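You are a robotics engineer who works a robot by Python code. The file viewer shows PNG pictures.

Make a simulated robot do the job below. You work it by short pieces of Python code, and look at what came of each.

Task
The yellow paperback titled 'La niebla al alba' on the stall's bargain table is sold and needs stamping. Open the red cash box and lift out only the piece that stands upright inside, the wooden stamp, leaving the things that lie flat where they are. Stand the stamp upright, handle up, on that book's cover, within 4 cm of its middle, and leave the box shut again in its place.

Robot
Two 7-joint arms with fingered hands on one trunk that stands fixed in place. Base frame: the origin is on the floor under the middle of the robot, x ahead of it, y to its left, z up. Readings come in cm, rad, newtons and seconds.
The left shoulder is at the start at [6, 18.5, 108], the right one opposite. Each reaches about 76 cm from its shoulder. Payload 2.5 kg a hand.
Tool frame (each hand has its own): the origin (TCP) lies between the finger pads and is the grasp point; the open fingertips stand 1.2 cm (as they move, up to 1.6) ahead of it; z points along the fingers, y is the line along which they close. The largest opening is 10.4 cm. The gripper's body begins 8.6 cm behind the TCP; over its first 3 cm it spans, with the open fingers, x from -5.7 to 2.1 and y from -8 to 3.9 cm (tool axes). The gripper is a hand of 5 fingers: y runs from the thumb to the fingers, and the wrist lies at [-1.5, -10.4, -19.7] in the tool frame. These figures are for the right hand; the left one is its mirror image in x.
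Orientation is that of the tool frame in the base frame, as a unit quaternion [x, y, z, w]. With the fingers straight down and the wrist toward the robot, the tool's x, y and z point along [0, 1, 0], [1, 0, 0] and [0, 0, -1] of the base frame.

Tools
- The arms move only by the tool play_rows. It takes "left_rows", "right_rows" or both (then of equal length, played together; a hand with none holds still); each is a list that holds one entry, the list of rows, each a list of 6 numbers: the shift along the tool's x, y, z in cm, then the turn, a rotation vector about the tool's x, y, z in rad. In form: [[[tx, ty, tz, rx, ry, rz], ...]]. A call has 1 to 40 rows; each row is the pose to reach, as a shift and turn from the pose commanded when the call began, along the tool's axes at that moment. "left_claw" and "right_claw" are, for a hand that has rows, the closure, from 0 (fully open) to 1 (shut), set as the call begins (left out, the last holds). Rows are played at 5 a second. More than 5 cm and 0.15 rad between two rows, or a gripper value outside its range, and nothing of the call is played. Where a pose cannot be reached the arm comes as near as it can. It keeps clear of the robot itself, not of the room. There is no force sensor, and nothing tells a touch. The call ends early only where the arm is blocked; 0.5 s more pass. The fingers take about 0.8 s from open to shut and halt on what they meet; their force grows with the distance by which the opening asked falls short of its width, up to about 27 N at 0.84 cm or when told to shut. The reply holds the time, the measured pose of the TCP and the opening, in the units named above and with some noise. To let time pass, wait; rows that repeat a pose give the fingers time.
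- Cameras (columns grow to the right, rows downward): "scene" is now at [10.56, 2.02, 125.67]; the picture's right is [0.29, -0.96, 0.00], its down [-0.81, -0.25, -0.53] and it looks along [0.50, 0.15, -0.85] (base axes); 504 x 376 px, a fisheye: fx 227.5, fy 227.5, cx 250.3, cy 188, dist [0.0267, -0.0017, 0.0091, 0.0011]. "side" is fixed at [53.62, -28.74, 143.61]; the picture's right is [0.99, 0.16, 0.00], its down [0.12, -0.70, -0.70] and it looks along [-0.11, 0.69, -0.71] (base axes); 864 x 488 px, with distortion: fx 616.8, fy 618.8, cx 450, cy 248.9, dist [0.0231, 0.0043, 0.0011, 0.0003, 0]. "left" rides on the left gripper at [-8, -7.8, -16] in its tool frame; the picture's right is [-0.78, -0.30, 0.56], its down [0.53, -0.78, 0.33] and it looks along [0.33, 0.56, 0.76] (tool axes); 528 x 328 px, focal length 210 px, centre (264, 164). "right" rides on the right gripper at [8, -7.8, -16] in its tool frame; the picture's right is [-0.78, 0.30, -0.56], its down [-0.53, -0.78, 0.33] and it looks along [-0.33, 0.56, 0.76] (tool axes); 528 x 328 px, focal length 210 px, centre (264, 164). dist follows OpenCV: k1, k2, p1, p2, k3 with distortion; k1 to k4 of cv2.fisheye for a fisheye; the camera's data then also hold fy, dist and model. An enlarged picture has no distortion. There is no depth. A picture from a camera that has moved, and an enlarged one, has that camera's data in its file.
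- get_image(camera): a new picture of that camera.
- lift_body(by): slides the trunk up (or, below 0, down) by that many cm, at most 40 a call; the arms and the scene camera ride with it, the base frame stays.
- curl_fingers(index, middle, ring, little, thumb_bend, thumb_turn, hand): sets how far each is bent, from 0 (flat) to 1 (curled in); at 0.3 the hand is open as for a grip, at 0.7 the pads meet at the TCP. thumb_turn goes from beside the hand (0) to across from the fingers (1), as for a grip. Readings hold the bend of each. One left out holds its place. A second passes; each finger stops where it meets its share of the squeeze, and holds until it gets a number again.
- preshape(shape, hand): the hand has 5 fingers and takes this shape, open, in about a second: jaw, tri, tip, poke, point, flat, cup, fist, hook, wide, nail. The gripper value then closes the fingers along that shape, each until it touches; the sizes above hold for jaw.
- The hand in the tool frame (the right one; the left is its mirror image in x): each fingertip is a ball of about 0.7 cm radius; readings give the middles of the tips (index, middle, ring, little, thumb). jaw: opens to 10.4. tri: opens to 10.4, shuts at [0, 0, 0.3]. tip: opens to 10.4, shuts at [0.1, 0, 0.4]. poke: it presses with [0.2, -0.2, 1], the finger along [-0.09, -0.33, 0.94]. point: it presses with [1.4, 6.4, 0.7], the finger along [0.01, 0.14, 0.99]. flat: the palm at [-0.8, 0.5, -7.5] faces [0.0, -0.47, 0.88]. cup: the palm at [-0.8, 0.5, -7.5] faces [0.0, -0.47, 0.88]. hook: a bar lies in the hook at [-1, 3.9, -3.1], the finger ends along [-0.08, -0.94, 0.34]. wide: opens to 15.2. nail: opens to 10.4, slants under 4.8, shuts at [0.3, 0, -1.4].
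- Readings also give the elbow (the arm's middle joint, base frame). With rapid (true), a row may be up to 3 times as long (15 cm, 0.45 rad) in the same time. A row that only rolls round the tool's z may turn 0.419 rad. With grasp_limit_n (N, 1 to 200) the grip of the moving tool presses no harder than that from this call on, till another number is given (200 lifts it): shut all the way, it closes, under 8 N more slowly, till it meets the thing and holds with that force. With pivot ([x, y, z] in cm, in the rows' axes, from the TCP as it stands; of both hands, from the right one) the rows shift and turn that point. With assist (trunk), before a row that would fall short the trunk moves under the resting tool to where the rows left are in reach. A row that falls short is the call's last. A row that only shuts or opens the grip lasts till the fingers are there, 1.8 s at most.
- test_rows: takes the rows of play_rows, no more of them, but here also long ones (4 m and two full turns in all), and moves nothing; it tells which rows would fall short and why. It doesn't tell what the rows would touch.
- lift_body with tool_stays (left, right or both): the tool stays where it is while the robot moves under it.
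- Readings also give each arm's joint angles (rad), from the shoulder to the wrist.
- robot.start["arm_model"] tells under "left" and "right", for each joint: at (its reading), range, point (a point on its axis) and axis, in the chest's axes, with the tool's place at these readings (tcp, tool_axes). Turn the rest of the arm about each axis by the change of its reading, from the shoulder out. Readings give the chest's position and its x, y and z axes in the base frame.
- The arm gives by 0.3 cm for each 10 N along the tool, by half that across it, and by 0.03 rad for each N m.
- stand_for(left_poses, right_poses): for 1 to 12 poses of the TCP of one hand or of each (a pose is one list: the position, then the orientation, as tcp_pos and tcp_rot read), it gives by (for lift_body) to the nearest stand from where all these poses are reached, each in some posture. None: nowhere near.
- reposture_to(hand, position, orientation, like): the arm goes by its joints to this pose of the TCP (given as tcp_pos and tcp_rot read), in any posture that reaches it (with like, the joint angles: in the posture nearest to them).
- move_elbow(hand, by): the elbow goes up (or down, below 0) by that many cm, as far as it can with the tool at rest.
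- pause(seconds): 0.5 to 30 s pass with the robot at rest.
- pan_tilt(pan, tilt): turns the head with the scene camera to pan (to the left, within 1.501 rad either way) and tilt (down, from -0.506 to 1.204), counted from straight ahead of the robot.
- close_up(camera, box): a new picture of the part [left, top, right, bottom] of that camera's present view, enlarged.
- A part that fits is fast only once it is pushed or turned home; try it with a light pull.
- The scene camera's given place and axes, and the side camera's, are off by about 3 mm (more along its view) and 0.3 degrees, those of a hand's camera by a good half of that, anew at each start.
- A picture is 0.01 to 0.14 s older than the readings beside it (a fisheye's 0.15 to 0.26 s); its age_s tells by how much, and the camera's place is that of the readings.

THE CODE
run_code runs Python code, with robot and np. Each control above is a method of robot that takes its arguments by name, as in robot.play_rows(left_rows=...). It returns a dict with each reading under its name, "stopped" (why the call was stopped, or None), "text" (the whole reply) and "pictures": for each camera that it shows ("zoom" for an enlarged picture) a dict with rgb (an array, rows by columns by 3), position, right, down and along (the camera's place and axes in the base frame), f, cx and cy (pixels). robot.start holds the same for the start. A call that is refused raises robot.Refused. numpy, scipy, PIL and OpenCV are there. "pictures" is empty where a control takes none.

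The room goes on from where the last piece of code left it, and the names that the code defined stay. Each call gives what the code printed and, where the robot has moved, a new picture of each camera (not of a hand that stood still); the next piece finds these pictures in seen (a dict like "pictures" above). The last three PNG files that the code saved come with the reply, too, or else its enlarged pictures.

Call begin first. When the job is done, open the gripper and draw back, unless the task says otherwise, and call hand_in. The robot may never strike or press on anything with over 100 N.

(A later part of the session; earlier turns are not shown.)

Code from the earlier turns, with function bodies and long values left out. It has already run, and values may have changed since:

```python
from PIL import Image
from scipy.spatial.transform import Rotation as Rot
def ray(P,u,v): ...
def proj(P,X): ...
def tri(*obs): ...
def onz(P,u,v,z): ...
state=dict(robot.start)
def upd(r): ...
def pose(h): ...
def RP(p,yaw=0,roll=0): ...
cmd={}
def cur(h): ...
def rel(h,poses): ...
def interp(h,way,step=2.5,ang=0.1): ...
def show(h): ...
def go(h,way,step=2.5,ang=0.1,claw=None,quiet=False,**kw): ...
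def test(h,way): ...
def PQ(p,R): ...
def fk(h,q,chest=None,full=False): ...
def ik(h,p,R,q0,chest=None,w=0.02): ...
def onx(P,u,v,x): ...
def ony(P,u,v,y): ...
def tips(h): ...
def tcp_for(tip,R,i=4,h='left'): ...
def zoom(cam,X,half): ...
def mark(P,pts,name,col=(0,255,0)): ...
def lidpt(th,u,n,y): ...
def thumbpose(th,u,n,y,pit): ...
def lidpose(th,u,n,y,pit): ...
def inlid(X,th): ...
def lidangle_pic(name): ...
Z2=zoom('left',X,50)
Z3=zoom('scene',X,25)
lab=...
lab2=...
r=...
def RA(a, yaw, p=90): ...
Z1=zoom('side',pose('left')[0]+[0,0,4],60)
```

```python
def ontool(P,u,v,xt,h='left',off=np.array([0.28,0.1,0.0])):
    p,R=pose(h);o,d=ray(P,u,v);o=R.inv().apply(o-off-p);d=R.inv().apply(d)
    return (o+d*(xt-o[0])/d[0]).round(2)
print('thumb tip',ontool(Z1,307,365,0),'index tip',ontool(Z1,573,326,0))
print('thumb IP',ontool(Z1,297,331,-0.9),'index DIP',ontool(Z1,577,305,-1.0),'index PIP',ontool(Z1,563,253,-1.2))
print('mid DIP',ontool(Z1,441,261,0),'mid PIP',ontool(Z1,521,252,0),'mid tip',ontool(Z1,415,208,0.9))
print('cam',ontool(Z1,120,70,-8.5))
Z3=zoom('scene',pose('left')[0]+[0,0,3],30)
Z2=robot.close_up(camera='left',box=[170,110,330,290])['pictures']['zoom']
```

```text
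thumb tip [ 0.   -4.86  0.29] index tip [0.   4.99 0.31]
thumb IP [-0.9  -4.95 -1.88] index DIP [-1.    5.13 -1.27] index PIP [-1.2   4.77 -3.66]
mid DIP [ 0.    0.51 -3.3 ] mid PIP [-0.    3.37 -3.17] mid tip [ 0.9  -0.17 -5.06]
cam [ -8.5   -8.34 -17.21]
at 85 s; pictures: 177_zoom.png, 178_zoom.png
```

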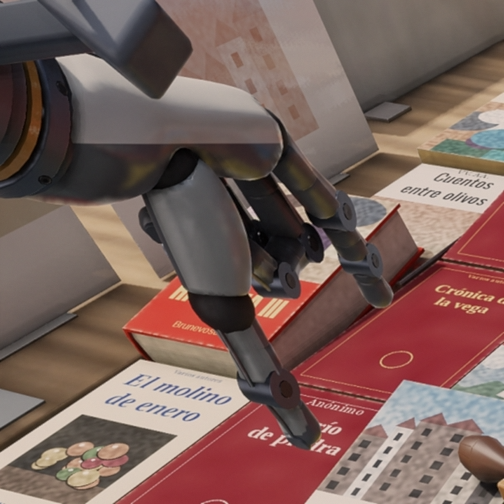

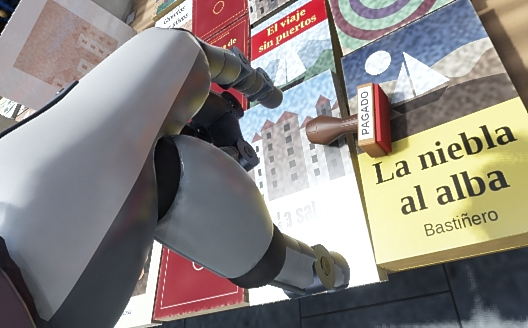

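```python
R=RA(-15,-10.5)
def tcp_at(c,R): return np.array(c,float)-R.apply([0,0,0.37])
c0=np.array([58.9,49.1,76.95])
r=go('left',[(tcp_at(c0+[-1,-1,9],R),R),(tcp_at(c0+[0,0,3],R),R)],step=1.5)
X=c0+[0.3,0,1]
Z1=zoom('side',X,41);Z2=zoom('left',X,60);Z3=zoom('scene',X,25)
pts=list(tips('left')[[0,4]])
mark(Z1,pts,'z1.png');mark(Z2,pts,'z2.png');mark(Z3,pts,'z3.png')
```

```text
left t 87.6 tcp [59.02 49.08 80.1 ] zaxis [ 0.05   0.259 -0.965] yaxis [ 0.984 -0.179  0.003] w 8.34
  tips [[63.82, 48.34, 79.75], [58.58, 48.79, 84.86], [58.39, 50.15, 86.06], [58.51, 51.07, 87.05], [54.11, 50.03, 79.77]]
  joints [1.222, 0.819, -0.497, 0.74, 0.906, -1.199, -0.616] elbow [24.68, 37.35, 93.17] chest [0.07, 0.03, 97.98] bend [0.38, 0.93, 0.95, 0.96, 0.38, 0.98]
at 88 s; pictures: scene, left, side, z1.png, z2.png, z3.png
```

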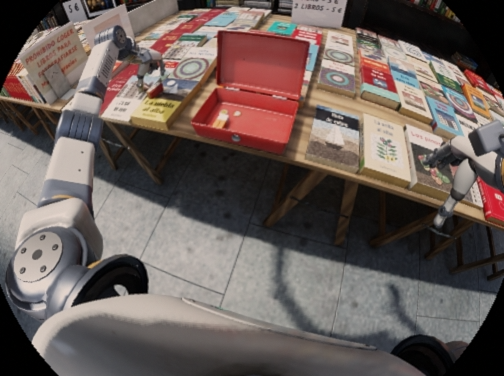

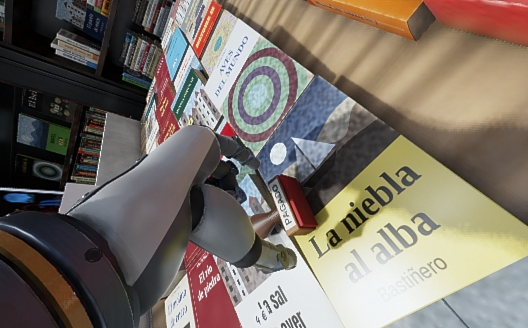

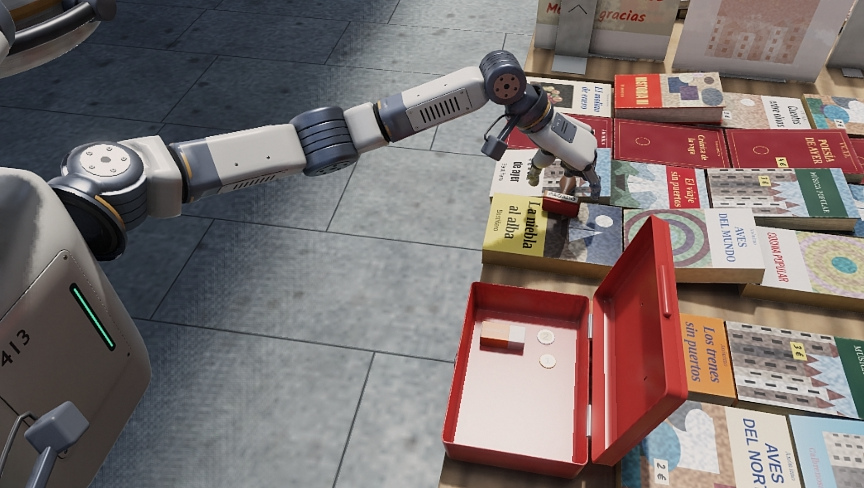

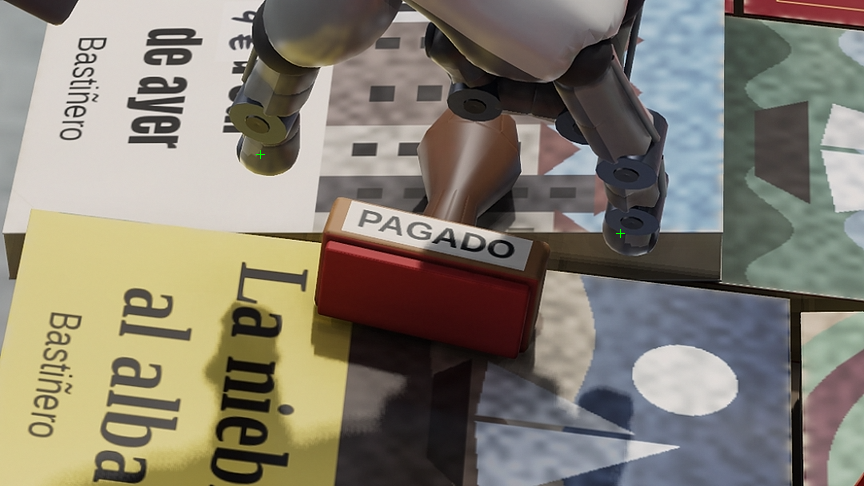

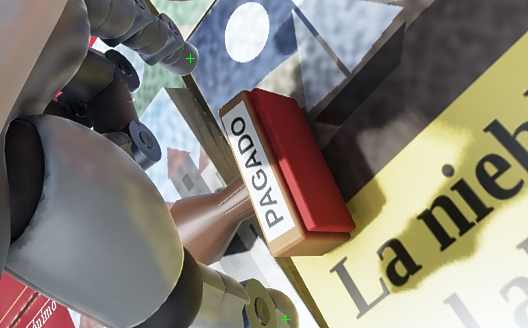

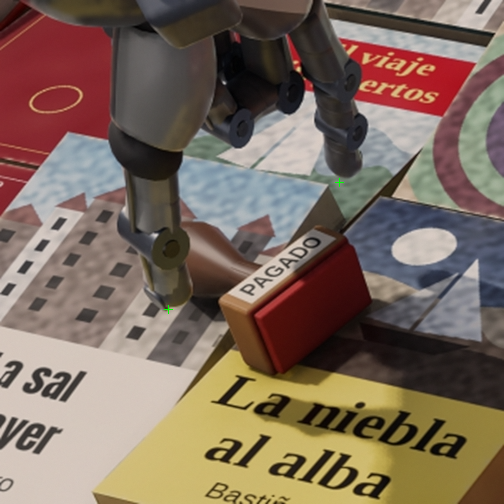

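```python
T=tips('left')
s_=[(352,200),(342,230),(533,241),(524,271)];l_=[(268,243),(293,226),(220,119),(244,101)];c_=[(233,290),(249,304),(318,229),(334,241)]
LB=np.array([tri((Z1,*a),(Z2,*b))[0] for a,b in zip(s_,l_)]);print(LB,LB.mean(0))
ti=tri((Z1,630,229),(Z2,181,57));print(ti,T[0]);o1=ti[0]-T[0]
print('robot frame',LB.mean(0)-o1)
LC=np.array([tri((Z1,*a),(Z3,*b))[0] for a,b in zip(s_,c_)]);print(LC.mean(0))
ti=tri((Z1,630,229),(Z3,344,163));tt=tri((Z1,268,150),(Z3,169,289));o2=(ti[0]-T[0]+tt[0]-T[4])/2;print(ti[0]-T[0],tt[0]-T[4]);print('robot frame',LC.mean(0)-o2)
e=LB[2:].mean(0)-LB[:2].mean(0);print(e,np.degrees(np.arctan2(e[1],e[0])))
```

```text
[[56.8  50.29 78.34]
 [56.62 49.11 78.24]
 [61.75 49.36 78.41]
 [61.52 48.13 78.29]] [59.1725 49.2225 78.32  ]
(array([64.09, 48.53, 79.84]), [0.08, 0.08]) [63.81595497 48.3390321  79.74604738]
robot frame [58.89845497 49.0315321  78.22604738]
[59.0875 48.445  78.8875]
[ 0.15404503 -0.4990321   0.68395262] [ 0.20795878 -0.38153011  0.64140765]
robot frame [58.9064981  48.88528111 78.22481986]
[ 4.925 -0.955  0.06 ] -10.973956382526382
at 88 s; pictures: none, as the robot has not moved
```

```python
c0=np.array([58.88,49.02,77.05])
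r=go('left',[(tcp_at(c0,R),R)],step=0.6)
r=go('left',[cur('left')]*4,claw=0.33)
r=go('left',[cur('left')]*7,claw=1.0,grasp_limit_n=7)
print(state['left_fingertips'])
Za=zoom('left',c0,60)
r=go('left',[(tcp_at(c0+[0,0,1.0],R),R)],step=0.4)
print(state['left_fingertips'])
Z1=zoom('side',c0,41);Z2=zoom('left',c0,60);Z3=zoom('scene',c0,25)
Image.fromarray(np.hstack([Za['rgb'],Z2['rgb']])).save('z2.png');mark(Z1,[],'z1.png');mark(Z3,[],'z3.png')
```

```text
left t 89.0 tcp [58.88 49.12 77.28] zaxis [ 0.05   0.259 -0.965] yaxis [ 0.983 -0.182  0.003] w 8.34
  tips [[63.67, 48.37, 76.92], [58.44, 48.83, 82.04], [58.26, 50.19, 83.24], [58.38, 51.11, 84.23], [53.97, 50.09, 76.95]]
  joints [1.15, 0.812, -0.483, 0.74, 0.916, -1.136, -0.621] elbow [24.13, 37.29, 91.92] chest [0.07, 0.03, 97.98] bend [0.38, 0.93, 0.95, 0.96, 0.38, 0.98]
left t 90.4 tcp [58.89 49.13 77.31] zaxis [ 0.05   0.259 -0.965] yaxis [ 0.984 -0.179  0.003] w 7.08
  tips [[63.06, 48.51, 76.93], [58.45, 48.84, 82.07], [58.26, 50.2, 83.27], [58.46, 51.15, 84.19], [54.76, 50.0, 77.04]]
  joints [1.15, 0.813, -0.483, 0.74, 0.916, -1.136, -0.621] elbow [24.13, 37.29, 91.92] chest [0.07, 0.03, 97.97] bend [0.43, 0.93, 0.95, 0.96, 0.42, 1.0]
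left t 92.9 tcp [58.89 49.13 77.29] zaxis [ 0.05   0.259 -0.965] yaxis [ 0.983 -0.182  0.003] w 5.44
  tips [[62.11, 48.64, 76.85], [58.51, 48.54, 83.05], [58.43, 49.89, 84.18], [58.55, 50.86, 85.03], [55.29, 49.93, 76.97]]
  joints [1.15, 0.813, -0.483, 0.74, 0.916, -1.136, -0.621] elbow [24.13, 37.29, 91.92] chest [0.07, 0.03, 97.97] bend [0.5, 1.0, 1.0, 1.0, 0.49, 1.0]
[[-0.02, 3.25, 0.46], [0.89, -0.25, -5.73], [2.46, -0.57, -6.47], [3.62, -0.63, -7.04], [0.04, -3.69, 0.33]]
left t 93.8 tcp [58.88 49.06 78.37] zaxis [ 0.052  0.26  -0.964] yaxis [ 0.984 -0.18   0.004] w 5.44
  tips [[62.1, 48.58, 77.93], [58.49, 48.46, 84.13], [58.48, 49.82, 85.37], [58.57, 50.84, 86.1], [55.27, 49.85, 78.05]]
  joints [1.171, 0.817, -0.485, 0.747, 0.911, -1.159, -0.616] elbow [24.22, 37.4, 92.13] chest [0.07, 0.03, 97.98] bend [0.5, 1.0, 1.0, 1.0, 0.49, 1.0]
[[-0.02, 3.25, 0.46], [0.89, -0.25, -5.73], [2.51, -0.5, -6.57], [3.68, -0.59, -7.01], [0.04, -3.69, 0.33]]
at 94 s; pictures: scene, left, side, z2.png, z1.png, z3.png
```

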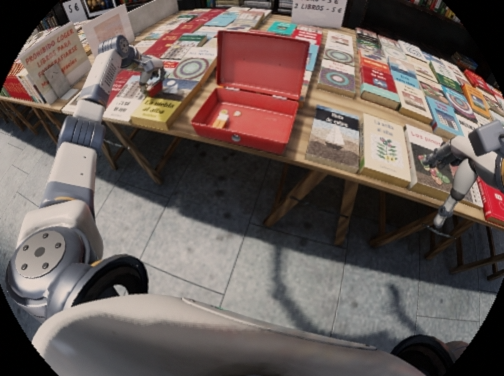

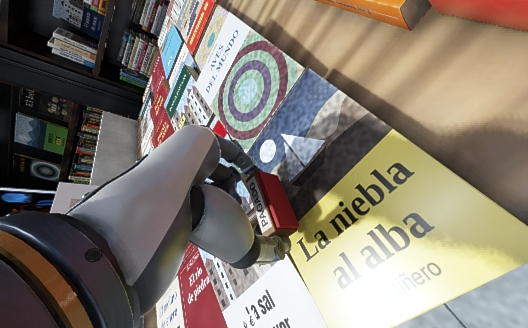

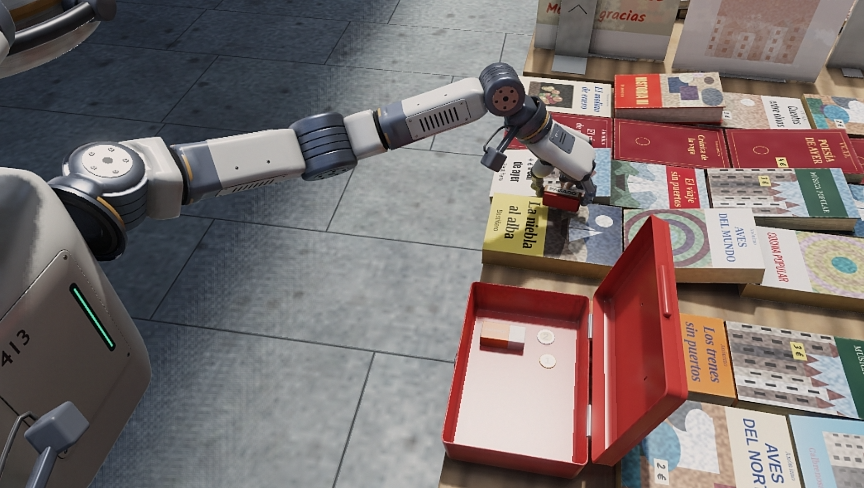

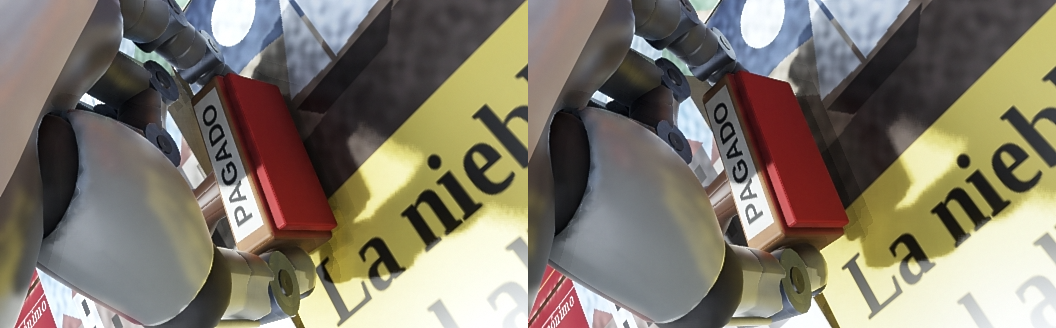

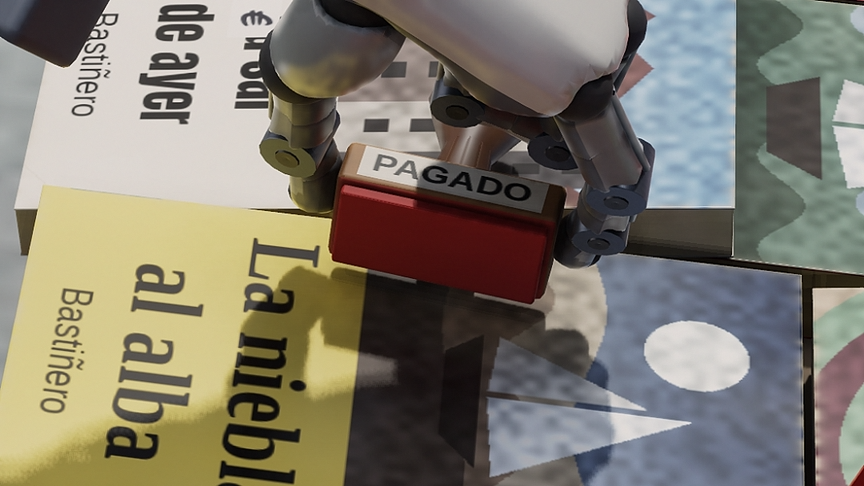

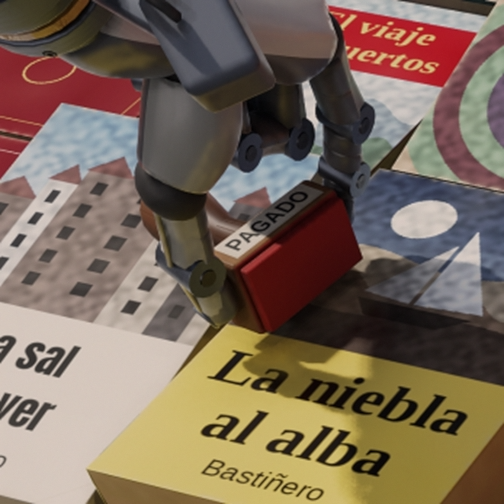

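```python
s_=[(366,146),(356,174),(550,183),(541,213)];l_=[(222,251),(246,236),(177,103),(197,85)]
LB=np.array([tri((Z1,*a),(Z2,*b))[0] for a,b in zip(s_,l_)]);print(LB,LB.mean(0))
Zb=robot.close_up(camera='left',box=[225,160,315,250])['pictures']['zoom']
r=upd(robot.pause(seconds=5))
Zc=robot.close_up(camera='left',box=[225,160,315,250])['pictures']['zoom']
print(state['left_fingertips'],state['left_width'])
Image.fromarray(np.hstack([Zb['rgb'],Zc['rgb']])).save('z2.png')
```

```text
[[56.73 50.67 79.04]
 [56.54 49.62 78.9 ]
 [61.66 49.18 79.63]
 [61.47 48.08 79.51]] [59.1    49.3875 79.27  ]
[[-0.02, 3.25, 0.46], [0.89, -0.25, -5.73], [2.54, -0.42, -6.5], [3.68, -0.59, -7.01], [0.04, -3.69, 0.33]] 5.45
at 99 s; pictures: scene, side, z2.png
```

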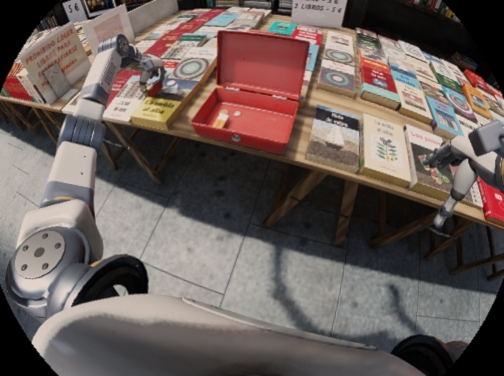

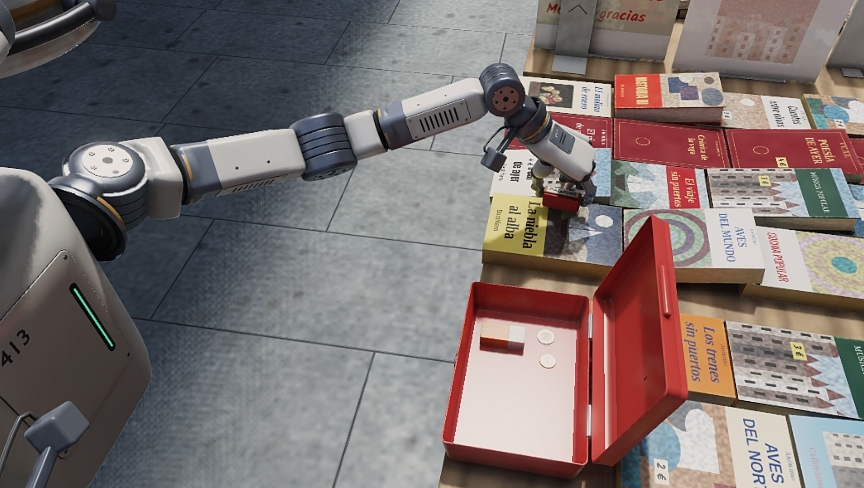

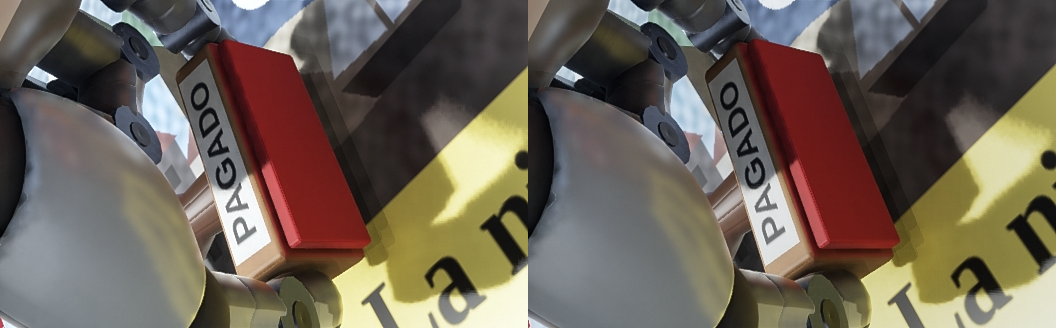

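```python
l_=[(239,268),(271,246),(184,78),(205,57)]
LB=np.array([tri((Z1,*a),(Zc,*b))[0] for a,b in zip(s_,l_)]);print(LB,LB.mean(0))
rb=np.array([tri((Z1,*a),(Zc,*b))[0] for a,b in zip([(342,196),(332,259),(546,238),(534,302)],[(297,247),(368,245),(222,42),(294,55)])]);print(rb)
d=rb[[0,2]].mean(0)-rb[[1,3]].mean(0);print(d,np.degrees(np.arctan2(d[1],d[2])))
Z3=robot.close_up(camera='scene',box=[125,55,185,115])['pictures']['zoom']
```

```text
[[56.7  50.13 79.44]
 [56.51 49.04 79.35]
 [61.62 49.   79.66]
 [61.46 48.02 79.54]] [59.0725 49.0475 79.4975]
[[56.24 48.71 78.88]
 [56.19 48.62 76.63]
 [61.68 47.6  79.1 ]
 [61.65 47.55 76.69]]
[0.04 0.07 2.33] 1.7208148336730478
at 99 s; pictures: 204_zoom.png
```

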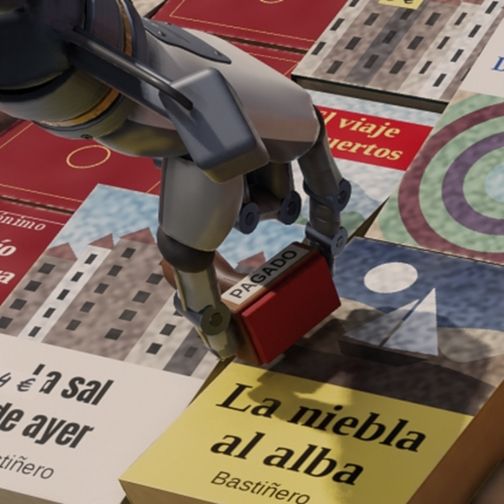

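```python
r=go('left',[(tcp_at(c0+[0,-0.3,2.5],R),R)],step=0.4)
r=upd(robot.pause(seconds=2))
Zd=robot.close_up(camera='left',box=[225,160,315,250])['pictures']['zoom']
print(state['left_fingertips'],state['left_width'])
Image.fromarray(np.hstack([Zc['rgb'],Zd['rgb']])).save('z2.png')
Z3=robot.close_up(camera='scene',box=[125,55,185,115])['pictures']['zoom'];mark(Z3,[],'z3.png')
```

```text
left t 99.9 tcp [58.89 48.66 79.81] zaxis [ 0.05   0.259 -0.965] yaxis [ 0.983 -0.182  0.003] w 5.45
  tips [[62.11, 48.17, 79.37], [58.51, 48.07, 85.57], [58.59, 49.47, 86.75], [58.6, 50.45, 87.54], [55.29, 49.46, 79.49]]
  joints [1.199, 0.819, -0.489, 0.768, 0.901, -1.197, -0.599] elbow [24.37, 37.68, 92.64] chest [0.07, 0.03, 97.97] bend [0.5, 1.0, 1.0, 1.0, 0.48, 1.0]
[[-0.02, 3.25, 0.46], [0.89, -0.25, -5.73], [2.54, -0.42, -6.5], [3.68, -0.59, -7.01], [0.04, -3.69, 0.33]] 5.45
at 102 s; pictures: scene, left, side, z2.png, z3.png
```

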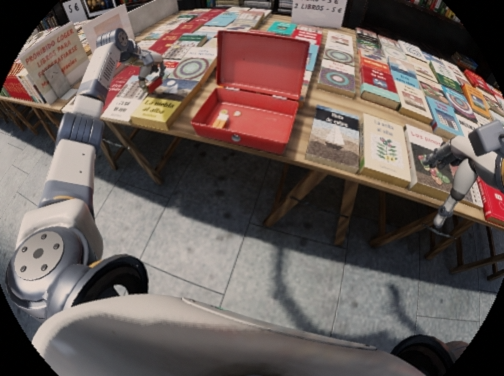

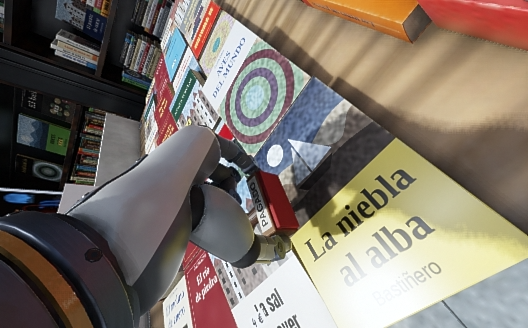

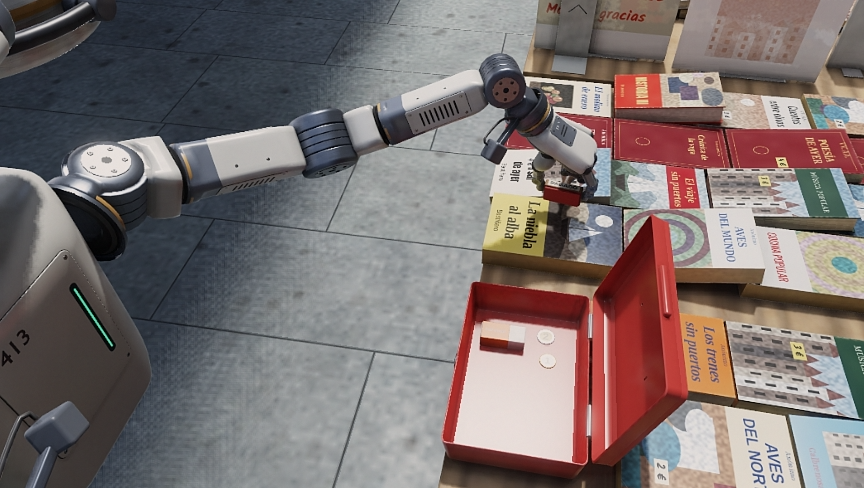

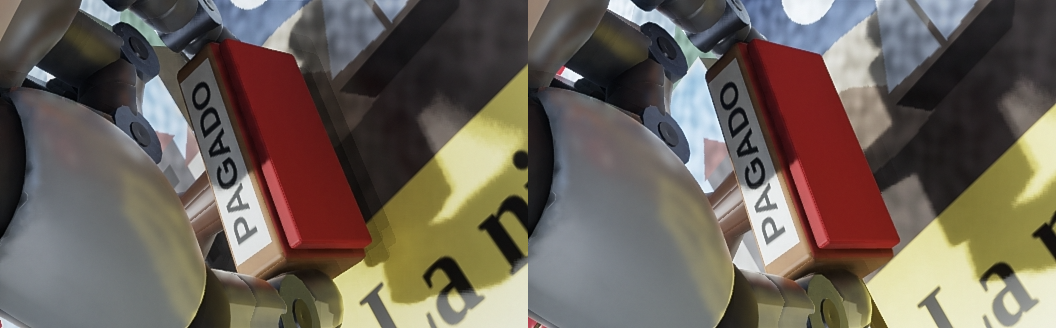

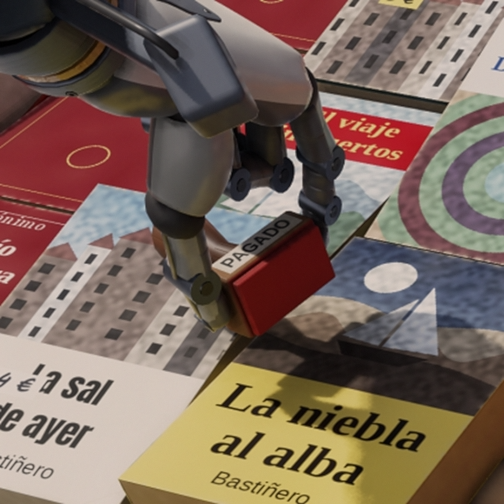

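```python
def PA(c,a,yaw): 
    R=RA(a,yaw);return (tcp_at(c,R),R)
cL=np.array([56.5,43.2,76.95])
seq=[PA([57.5,46,79.5],-14,8),PA(cL+[0,0,2],-12,28),PA(cL,-12,28),PA(cL+[0,0,4],-12,28),PA(cL+[0,0,4],10,28),PA(cL+[0,0,4],30,28),PA(cL+[0,0,.3],30,28),PA(cL+[0,0,3],25,28)]
seq+=[PA(cL+(np.array([58.1,44.7,76.95])-cL)*s+[0,0,3],25-85*s,28-63*s) for s in (0.2,0.4,0.6,0.8,1.0)]+[PA([58.1,44.7,76.6],-60,-35)]
test('left',seq)
q=np.array(state['left_joint angles'])
for p_,R_ in seq:
    q,e=ik('left',p_,R_,q);P,T_,pts=fk('left',q,full=True);print(q.round(2),round(e,2),'elbow',pts[3].round(0),'cam',(p_+R_.apply([-8.3,-8.3,-17])).round(0))
```

```text
every row is in reach
left fingertips at the last pose, as now bent (base frame): [[60.9, 42.9, 76.5], [55.1, 40.9, 80.4], [55.1, 41.1, 82.1], [55.0, 41.4, 83.4], [55.1, 46.9, 76.6]]
[ 1.07  0.84 -0.5   1.09  0.67 -1.33 -0.03] 0.0 elbow [23. 38. 90.] cam [51. 33. 94.]
[ 1.04  0.77 -0.52  1.21  0.45 -1.51  0.42] 0.0 elbow [24. 37. 89.] cam [55. 29. 94.]
[ 1.    0.77 -0.53  1.21  0.44 -1.47  0.44] 0.0 elbow [24. 37. 89.] cam [55. 29. 92.]
[ 1.1   0.77 -0.53  1.2   0.45 -1.55  0.4 ] 0.0 elbow [25. 37. 90.] cam [55. 29. 96.]
[ 0.94  0.85 -0.26  1.21  0.72 -1.43  0.41] 0.0 elbow [22. 38. 89.] cam [52. 35. 99.]
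[ 0.79  0.85  0.01  1.15  0.97 -1.32  0.35] 0.0 elbow [20. 39. 87.] cam [ 48.  41. 100.]
[ 0.7   0.83  0.03  1.14  0.97 -1.23  0.31] 0.0 elbow [19. 38. 85.] cam [48. 41. 96.]
[ 0.8   0.85 -0.04  1.17  0.9  -1.32  0.36] 0.0 elbow [20. 39. 87.] cam [49. 39. 99.]
[ 0.98  0.82 -0.23  1.08  0.81 -1.39  0.09] 0.0 elbow [23. 38. 89.] cam [50. 36. 98.]
[ 1.02  0.82 -0.36  1.13  0.73 -1.38 -0.12] 0.0 elbow [23. 38. 90.] cam [49. 32. 96.]
[ 0.94  0.87 -0.44  1.3   0.67 -1.29 -0.28] 0.0 elbow [22. 39. 89.] cam [47. 31. 92.]
[ 0.79  0.97 -0.48  1.5   0.6  -1.1  -0.4 ] 0.0 elbow [19. 40. 88.] cam [43. 31. 87.]
[ 0.57  1.1  -0.48  1.63  0.47 -0.76 -0.45] 0.0 elbow [15. 42. 88.] cam [40. 34. 81.]
[ 0.5   1.06 -0.48  1.59  0.38 -0.69 -0.41] 0.0 elbow [14. 42. 87.] cam [40. 34. 78.]
at 102 s; pictures: scene, side
```

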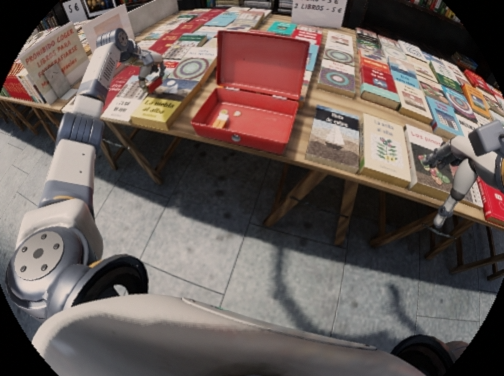

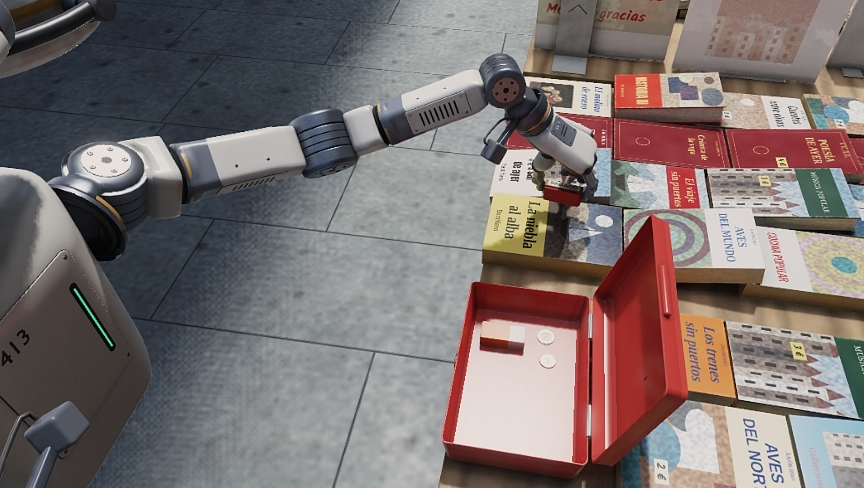

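```python
r=go('left',[PA([57.5,46,79.3],-14,8),PA(cL+[0,0,1.5],-12,28)],step=0.6,ang=0.04)
print(state['left_fingertips'],state['left_width'])
if state['left_width']>5.2:
    r=go('left',[PA(cL+[0,0,0.1],-12,28)],step=0.3)
    Zd=robot.close_up(camera='left',box=[225,160,315,250])['pictures']['zoom']
    Z3=zoom('scene',cL,25);Z1=zoom('side',cL,41)
```

```text
left t 105.9 tcp [56.72 43.12 78.72] zaxis [-0.095  0.189 -0.977] yaxis [0.884 0.467 0.005] w 5.43
  tips [[59.56, 44.71, 78.28], [56.64, 42.69, 84.51], [55.8, 43.89, 85.61], [55.18, 44.69, 86.35], [53.41, 41.49, 78.39]]
  joints [1.047, 0.789, -0.572, 1.199, 0.471, -1.482, 0.445] elbow [24.08, 36.84, 89.74] chest [-0.11, 0.01, 98.15] bend [0.5, 1.0, 1.0, 1.0, 0.48, 1.0]
[[-0.02, 3.25, 0.46], [0.89, -0.25, -5.73], [2.54, -0.42, -6.5], [3.68, -0.59, -7.01], [0.04, -3.69, 0.33]] 5.43
left t 107.3 tcp [56.54 43.28 77.27] zaxis [-0.096  0.188 -0.978] yaxis [0.884 0.468 0.003] w 5.43
  tips [[59.38, 44.87, 76.83], [56.46, 42.86, 83.06], [55.63, 44.06, 84.16], [55.01, 44.87, 84.9], [53.23, 41.65, 76.94]]
  joints [1.012, 0.789, -0.571, 1.203, 0.466, -1.452, 0.459] elbow [23.97, 37.27, 89.02] chest [-0.12, 0.01, 98.15] bend [0.5, 1.0, 1.0, 1.0, 0.48, 1.0]
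at 107 s; pictures: scene, left, side, 214_zoom.png, 216_zoom.png, 218_zoom.png
```

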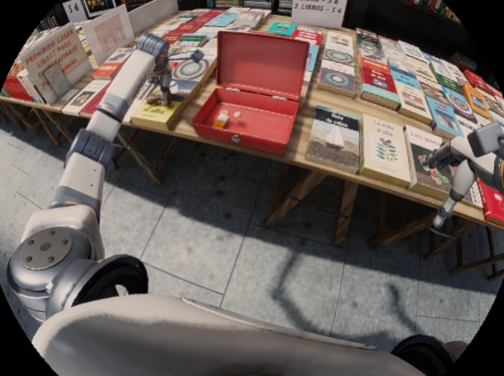

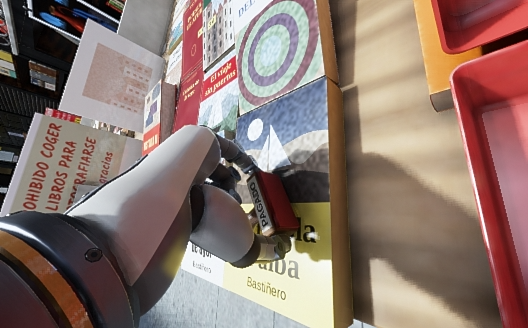

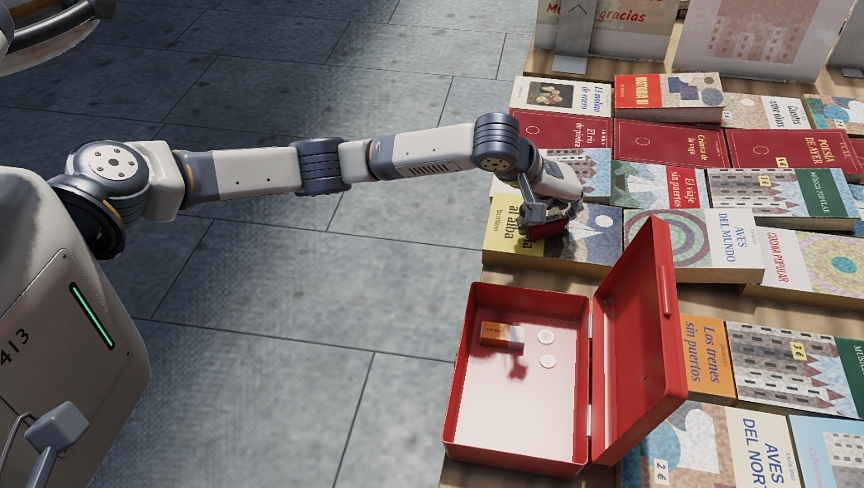

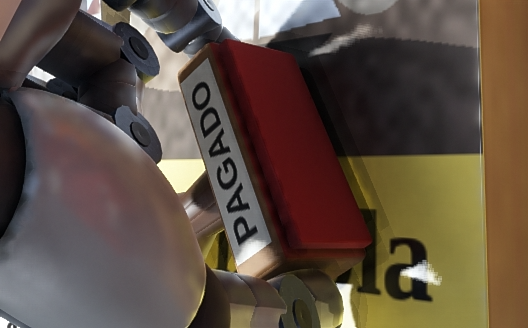

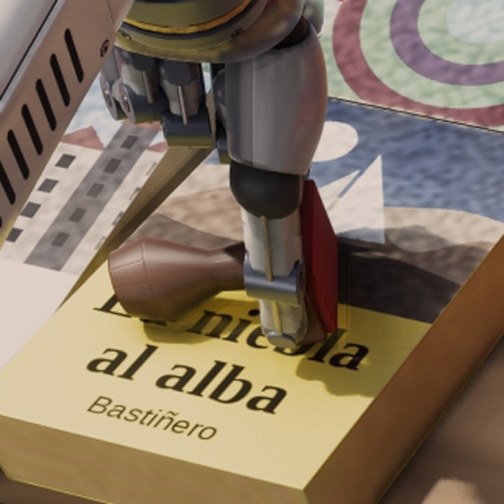

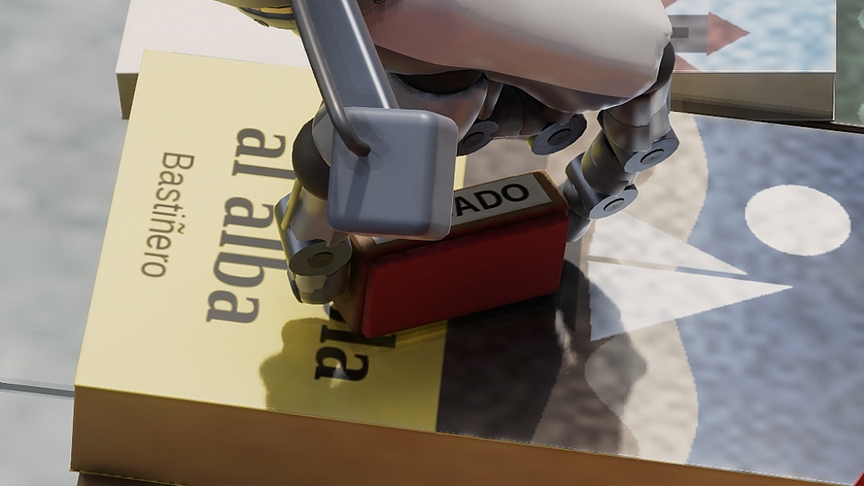

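```python
r=go('left',[PA(cL+[0,0,0.0],-12,28)],step=0.3,quiet=True)
r=go('left',[cur('left')]*6,claw=0.22)
r=go('left',[PA(cL+[0,0,2.5],-12,28),PA(cL+[0,0,2.5],28,28)],step=0.8,ang=0.06)
Z2=zoom('left',cL,60);Z3=zoom('scene',cL+[0,1,2],28);Z1=zoom('side',cL+[0,1,2],41)
pts=list(tips('left')[[0,4]])
mark(Z1,pts,'z1.png');mark(Z2,pts,'z2.png');mark(Z3,pts,'z3.png')
```

```text
left t 109.7 tcp [56.69 43.31 77.3 ] zaxis [-0.096  0.188 -0.978] yaxis [0.884 0.468 0.003] w 8.24
  tips [[60.78, 45.62, 76.91], [56.4, 43.06, 82.11], [55.43, 44.14, 83.2], [54.83, 45.01, 84.13], [52.32, 41.03, 77.0]]
  joints [1.011, 0.789, -0.571, 1.201, 0.466, -1.45, 0.459] elbow [23.97, 37.27, 89.02] chest [-0.12, 0.01, 98.15] bend [0.38, 0.93, 0.95, 0.96, 0.39, 0.99]
left t 113.3 tcp [56.25 43.55 79.75] zaxis [ 0.217 -0.411 -0.886] yaxis [0.886 0.463 0.002] w 8.24
  tips [[60.48, 45.58, 79.37], [54.53, 46.05, 83.5], [53.39, 47.47, 83.43], [52.64, 48.66, 83.47], [51.95, 41.13, 79.51]]
  joints [0.775, 0.901, -0.101, 1.143, 1.025, -1.237, 0.361] elbow [19.44, 39.29, 87.57] chest [-0.12, 0.02, 98.15] bend [0.38, 0.93, 0.95, 0.96, 0.39, 0.99]
at 113 s; pictures: scene, left, side, z1.png, z2.png, z3.png
```

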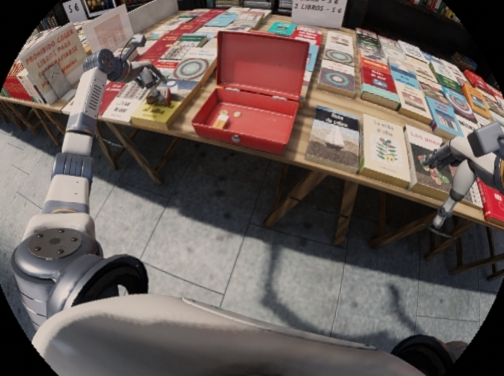

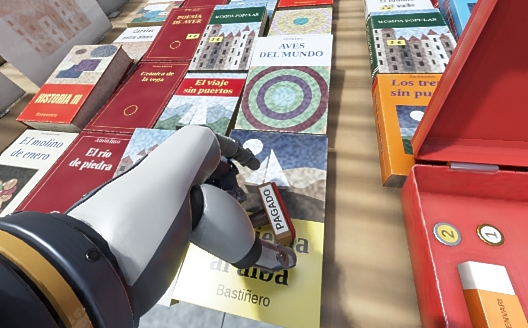

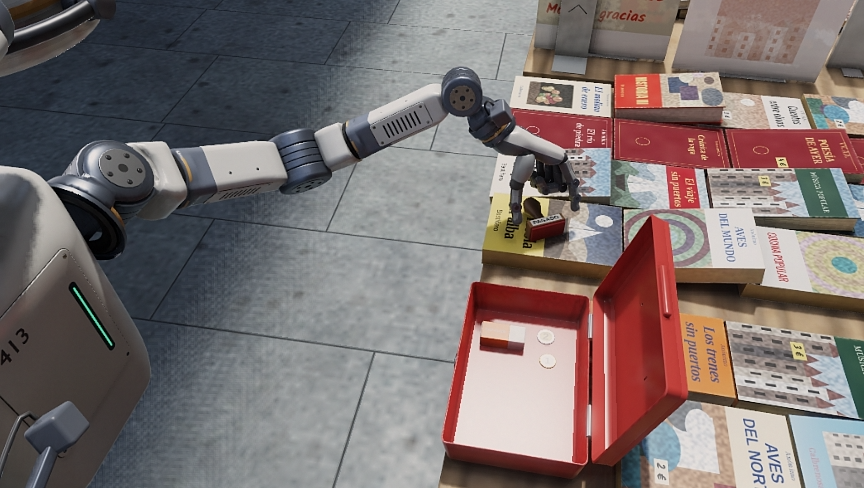

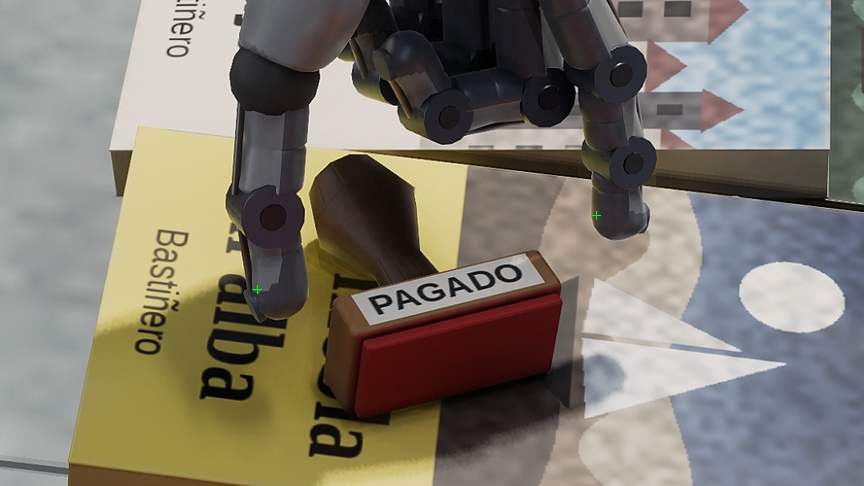

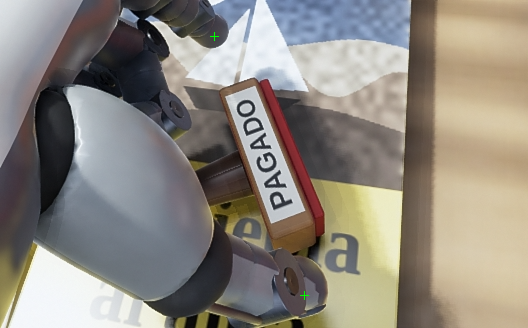

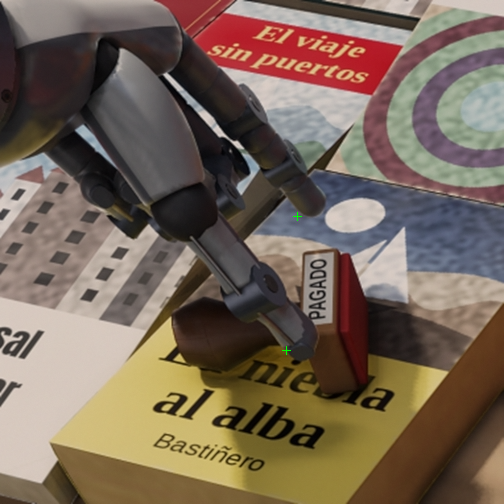

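```python
T=tips('left')
s_=[(351,296),(368,327),(524,253),(544,282)];l_=[(272,223),(304,210),(226,97),(255,86)];c_=[(303,330),(335,330),(305,252),(333,252)]
LB=np.array([tri((Z1,*a),(Z2,*b))[0] for a,b in zip(s_,l_)]);print(LB,LB.mean(0))
ti=tri((Z1,619,214),(Z2,210,32));tt=tri((Z1,277,291),(Z2,298,290));print(ti,T[0],tt,T[4]);o1=(ti[0]-T[0]+tt[0]-T[4])/2
print(o1,'robot frame',LB.mean(0)-o1)
LC=np.array([tri((Z1,*a),(Z3,*b))[0] for a,b in zip(s_[2:],c_[2:])]);print(LC.mean(0),LB[2:].mean(0))
ti=tri((Z1,619,214),(Z3,308,198));tt=tri((Z1,277,291),(Z3,297,338));o2=(ti[0]-T[0]+tt[0]-T[4])/2;print(ti[0]-T[0],tt[0]-T[4]);print('robot frame far end',LC.mean(0)-o2,LB[2:].mean(0)-o1)
e=LB[2:].mean(0)-LB[:2].mean(0);print(e,np.degrees(np.arctan2(e[1],e[0])))
```

```text
[[54.26 42.52 78.27]
 [54.82 41.52 78.18]
 [58.67 44.97 78.2 ]
 [59.24 43.94 78.19]] [56.7475 43.2375 78.21  ]
(array([61.02, 45.96, 79.01]), [0.14, 0.14]) [60.48113371 45.58138424 79.36909898] (array([52.29, 41.36, 79.22]), [0.19, 0.19]) [51.95381038 41.12773913 79.50585448]
[ 0.43752795  0.30543832 -0.32247673] robot frame [56.30997205 42.93206168 78.53247673]
[59.005 43.85  78.88 ] [58.955 44.455 78.195]
[ 0.53886629 -0.46138424  0.54090102] [ 0.52618962 -0.27773913  0.23414552]
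robot frame far end [58.47247205 44.21956168 78.49247673] [58.51747205 44.14956168 78.51747673]
[ 4.415  2.435 -0.03 ] 28.87800429766233
at 113 s; pictures: none, as the robot has not moved
```

```python
c1=np.array([56.55,42.88,77.15])
r=go('left',[PA(c1+[0,0,1.5],28,28.7),PA(c1,28,28.7)],step=0.4)
r=go('left',[cur('left')]*4,claw=0.33)
Z2=zoom('left',c1,60);Z3=zoom('scene',cL+[0,1,2],28);Z1=zoom('side',cL+[0,1,2],41)
```

```text
left t 115.1 tcp [56.6  42.99 77.45] zaxis [ 0.224 -0.409 -0.884] yaxis [0.878 0.478 0.002] w 8.24
  tips [[60.8, 45.09, 77.07], [54.83, 45.47, 81.19], [53.67, 46.87, 81.12], [52.9, 48.04, 81.16], [52.34, 40.5, 77.21]]
  joints [0.717, 0.901, -0.126, 1.162, 1.031, -1.169, 0.4] elbow [18.79, 39.55, 86.46] chest [-0.04, -0.13, 98.13] bend [0.38, 0.93, 0.95, 0.96, 0.39, 0.99]
left t 116.6 tcp [56.6  42.99 77.44] zaxis [ 0.224 -0.406 -0.886] yaxis [0.877 0.48  0.002] w 7.1
  tips [[60.3, 44.72, 77.1], [54.83, 45.46, 81.19], [53.67, 46.85, 81.12], [53.01, 47.91, 81.13], [52.84, 40.81, 77.13]]
  joints [0.716, 0.901, -0.126, 1.164, 1.03, -1.169, 0.4] elbow [18.79, 39.55, 86.46] chest [-0.04, -0.13, 98.13] bend [0.43, 0.93, 0.95, 0.96, 0.43, 1.0]
at 117 s; pictures: scene, left, side, 233_zoom.png, 235_zoom.png, 237_zoom.png
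```

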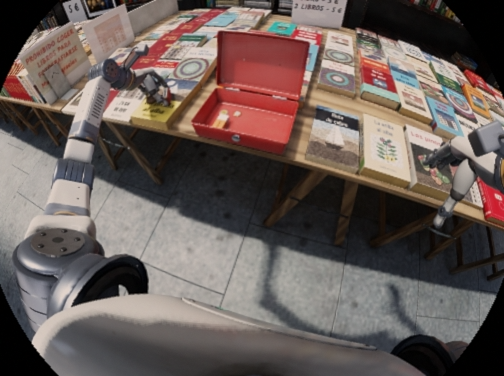

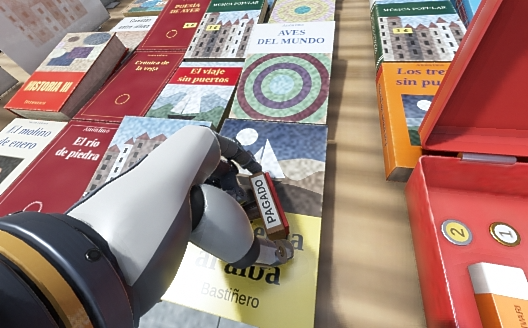

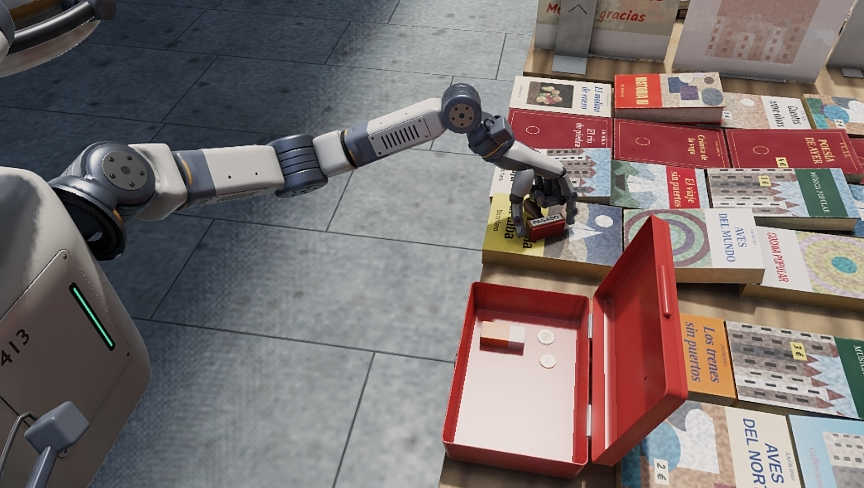

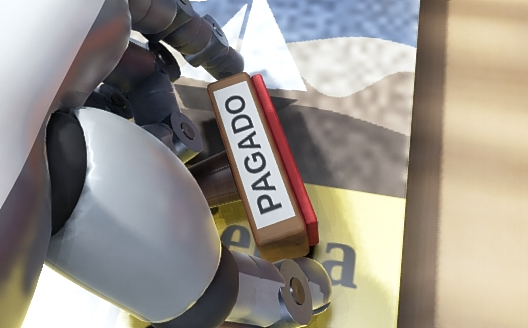

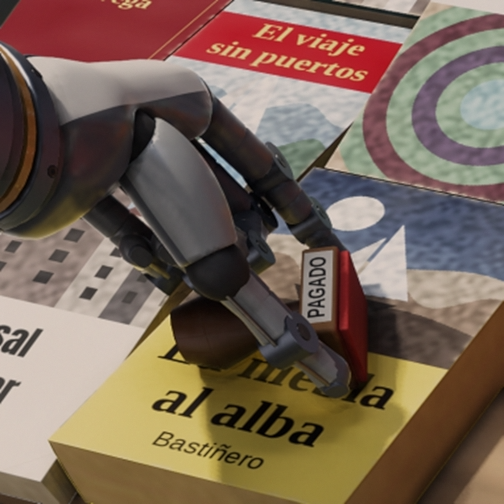

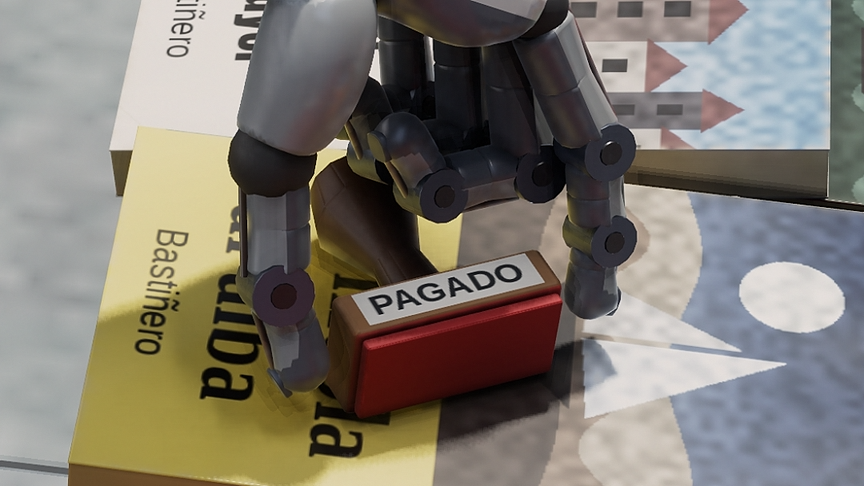

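```python
c1=c1+[-0.25,0.28,0]
r=go('left',[PA(c1,28,28.7)]*2,step=0.2)
r=go('left',[cur('left')]*7,claw=1.0,grasp_limit_n=7)
print(state['left_fingertips'])
Za=robot.close_up(camera='left',box=[225,160,315,250])['pictures']['zoom']
r=go('left',[PA(c1+[0,0,2.5],28,28.7)],step=0.4)
Zb=robot.close_up(camera='left',box=[225,160,315,250])['pictures']['zoom']
Z3=zoom('scene',c1+[0,1,3],28);Z1=zoom('side',c1+[0,1,3],41)
Image.fromarray(np.hstack([Za['rgb'],Zb['rgb']])).save('z2.png');mark(Z1,[],'z1.png');mark(Z3,[],'z3.png')
```

```text
left t 117.3 tcp [56.22 43.34 77.47] zaxis [ 0.228 -0.405 -0.886] yaxis [0.875 0.483 0.004] w 7.1
  tips [[59.91, 45.08, 77.14], [54.43, 45.8, 81.22], [53.27, 47.19, 81.15], [52.6, 48.25, 81.15], [52.47, 41.15, 77.15]]
  joints [0.707, 0.909, -0.117, 1.166, 1.038, -1.169, 0.393] elbow [18.66, 40.0, 86.63] chest [-0.04, -0.13, 98.13] bend [0.43, 0.93, 0.95, 0.96, 0.43, 1.0]
left t 119.9 tcp [56.23 43.32 77.44] zaxis [ 0.226 -0.407 -0.885] yaxis [0.877 0.481 0.003] w 5.49
  tips [[59.23, 44.79, 77.14], [54.4, 46.32, 82.22], [53.27, 47.67, 82.09], [52.52, 48.76, 81.9], [53.07, 41.44, 77.23]]
  joints [0.705, 0.909, -0.117, 1.164, 1.038, -1.169, 0.393] elbow [18.66, 40.0, 86.63] chest [-0.04, -0.13, 98.13] bend [0.49, 1.0, 1.0, 1.0, 0.49, 1.0]
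[[0.01, 3.34, 0.34], [0.88, -0.15, -5.87], [2.47, -0.49, -6.56], [3.72, -0.63, -7.0], [-0.02, -3.67, 0.24]]
left t 121.6 tcp [56.32 43.38 79.95] zaxis [ 0.225 -0.408 -0.885] yaxis [0.878 0.478 0.004] w 5.49
  tips [[59.33, 44.85, 79.66], [54.49, 46.39, 84.73], [53.37, 47.74, 84.6], [52.64, 48.84, 84.52], [53.16, 41.51, 79.73]]
  joints [0.763, 0.925, -0.126, 1.183, 1.035, -1.23, 0.417] elbow [18.82, 40.26, 87.53] chest [-0.04, -0.13, 98.13] bend [0.49, 1.0, 1.0, 1.0, 0.49, 1.0]
at 122 s; pictures: scene, left, side, z2.png, z1.png, z3.png
```

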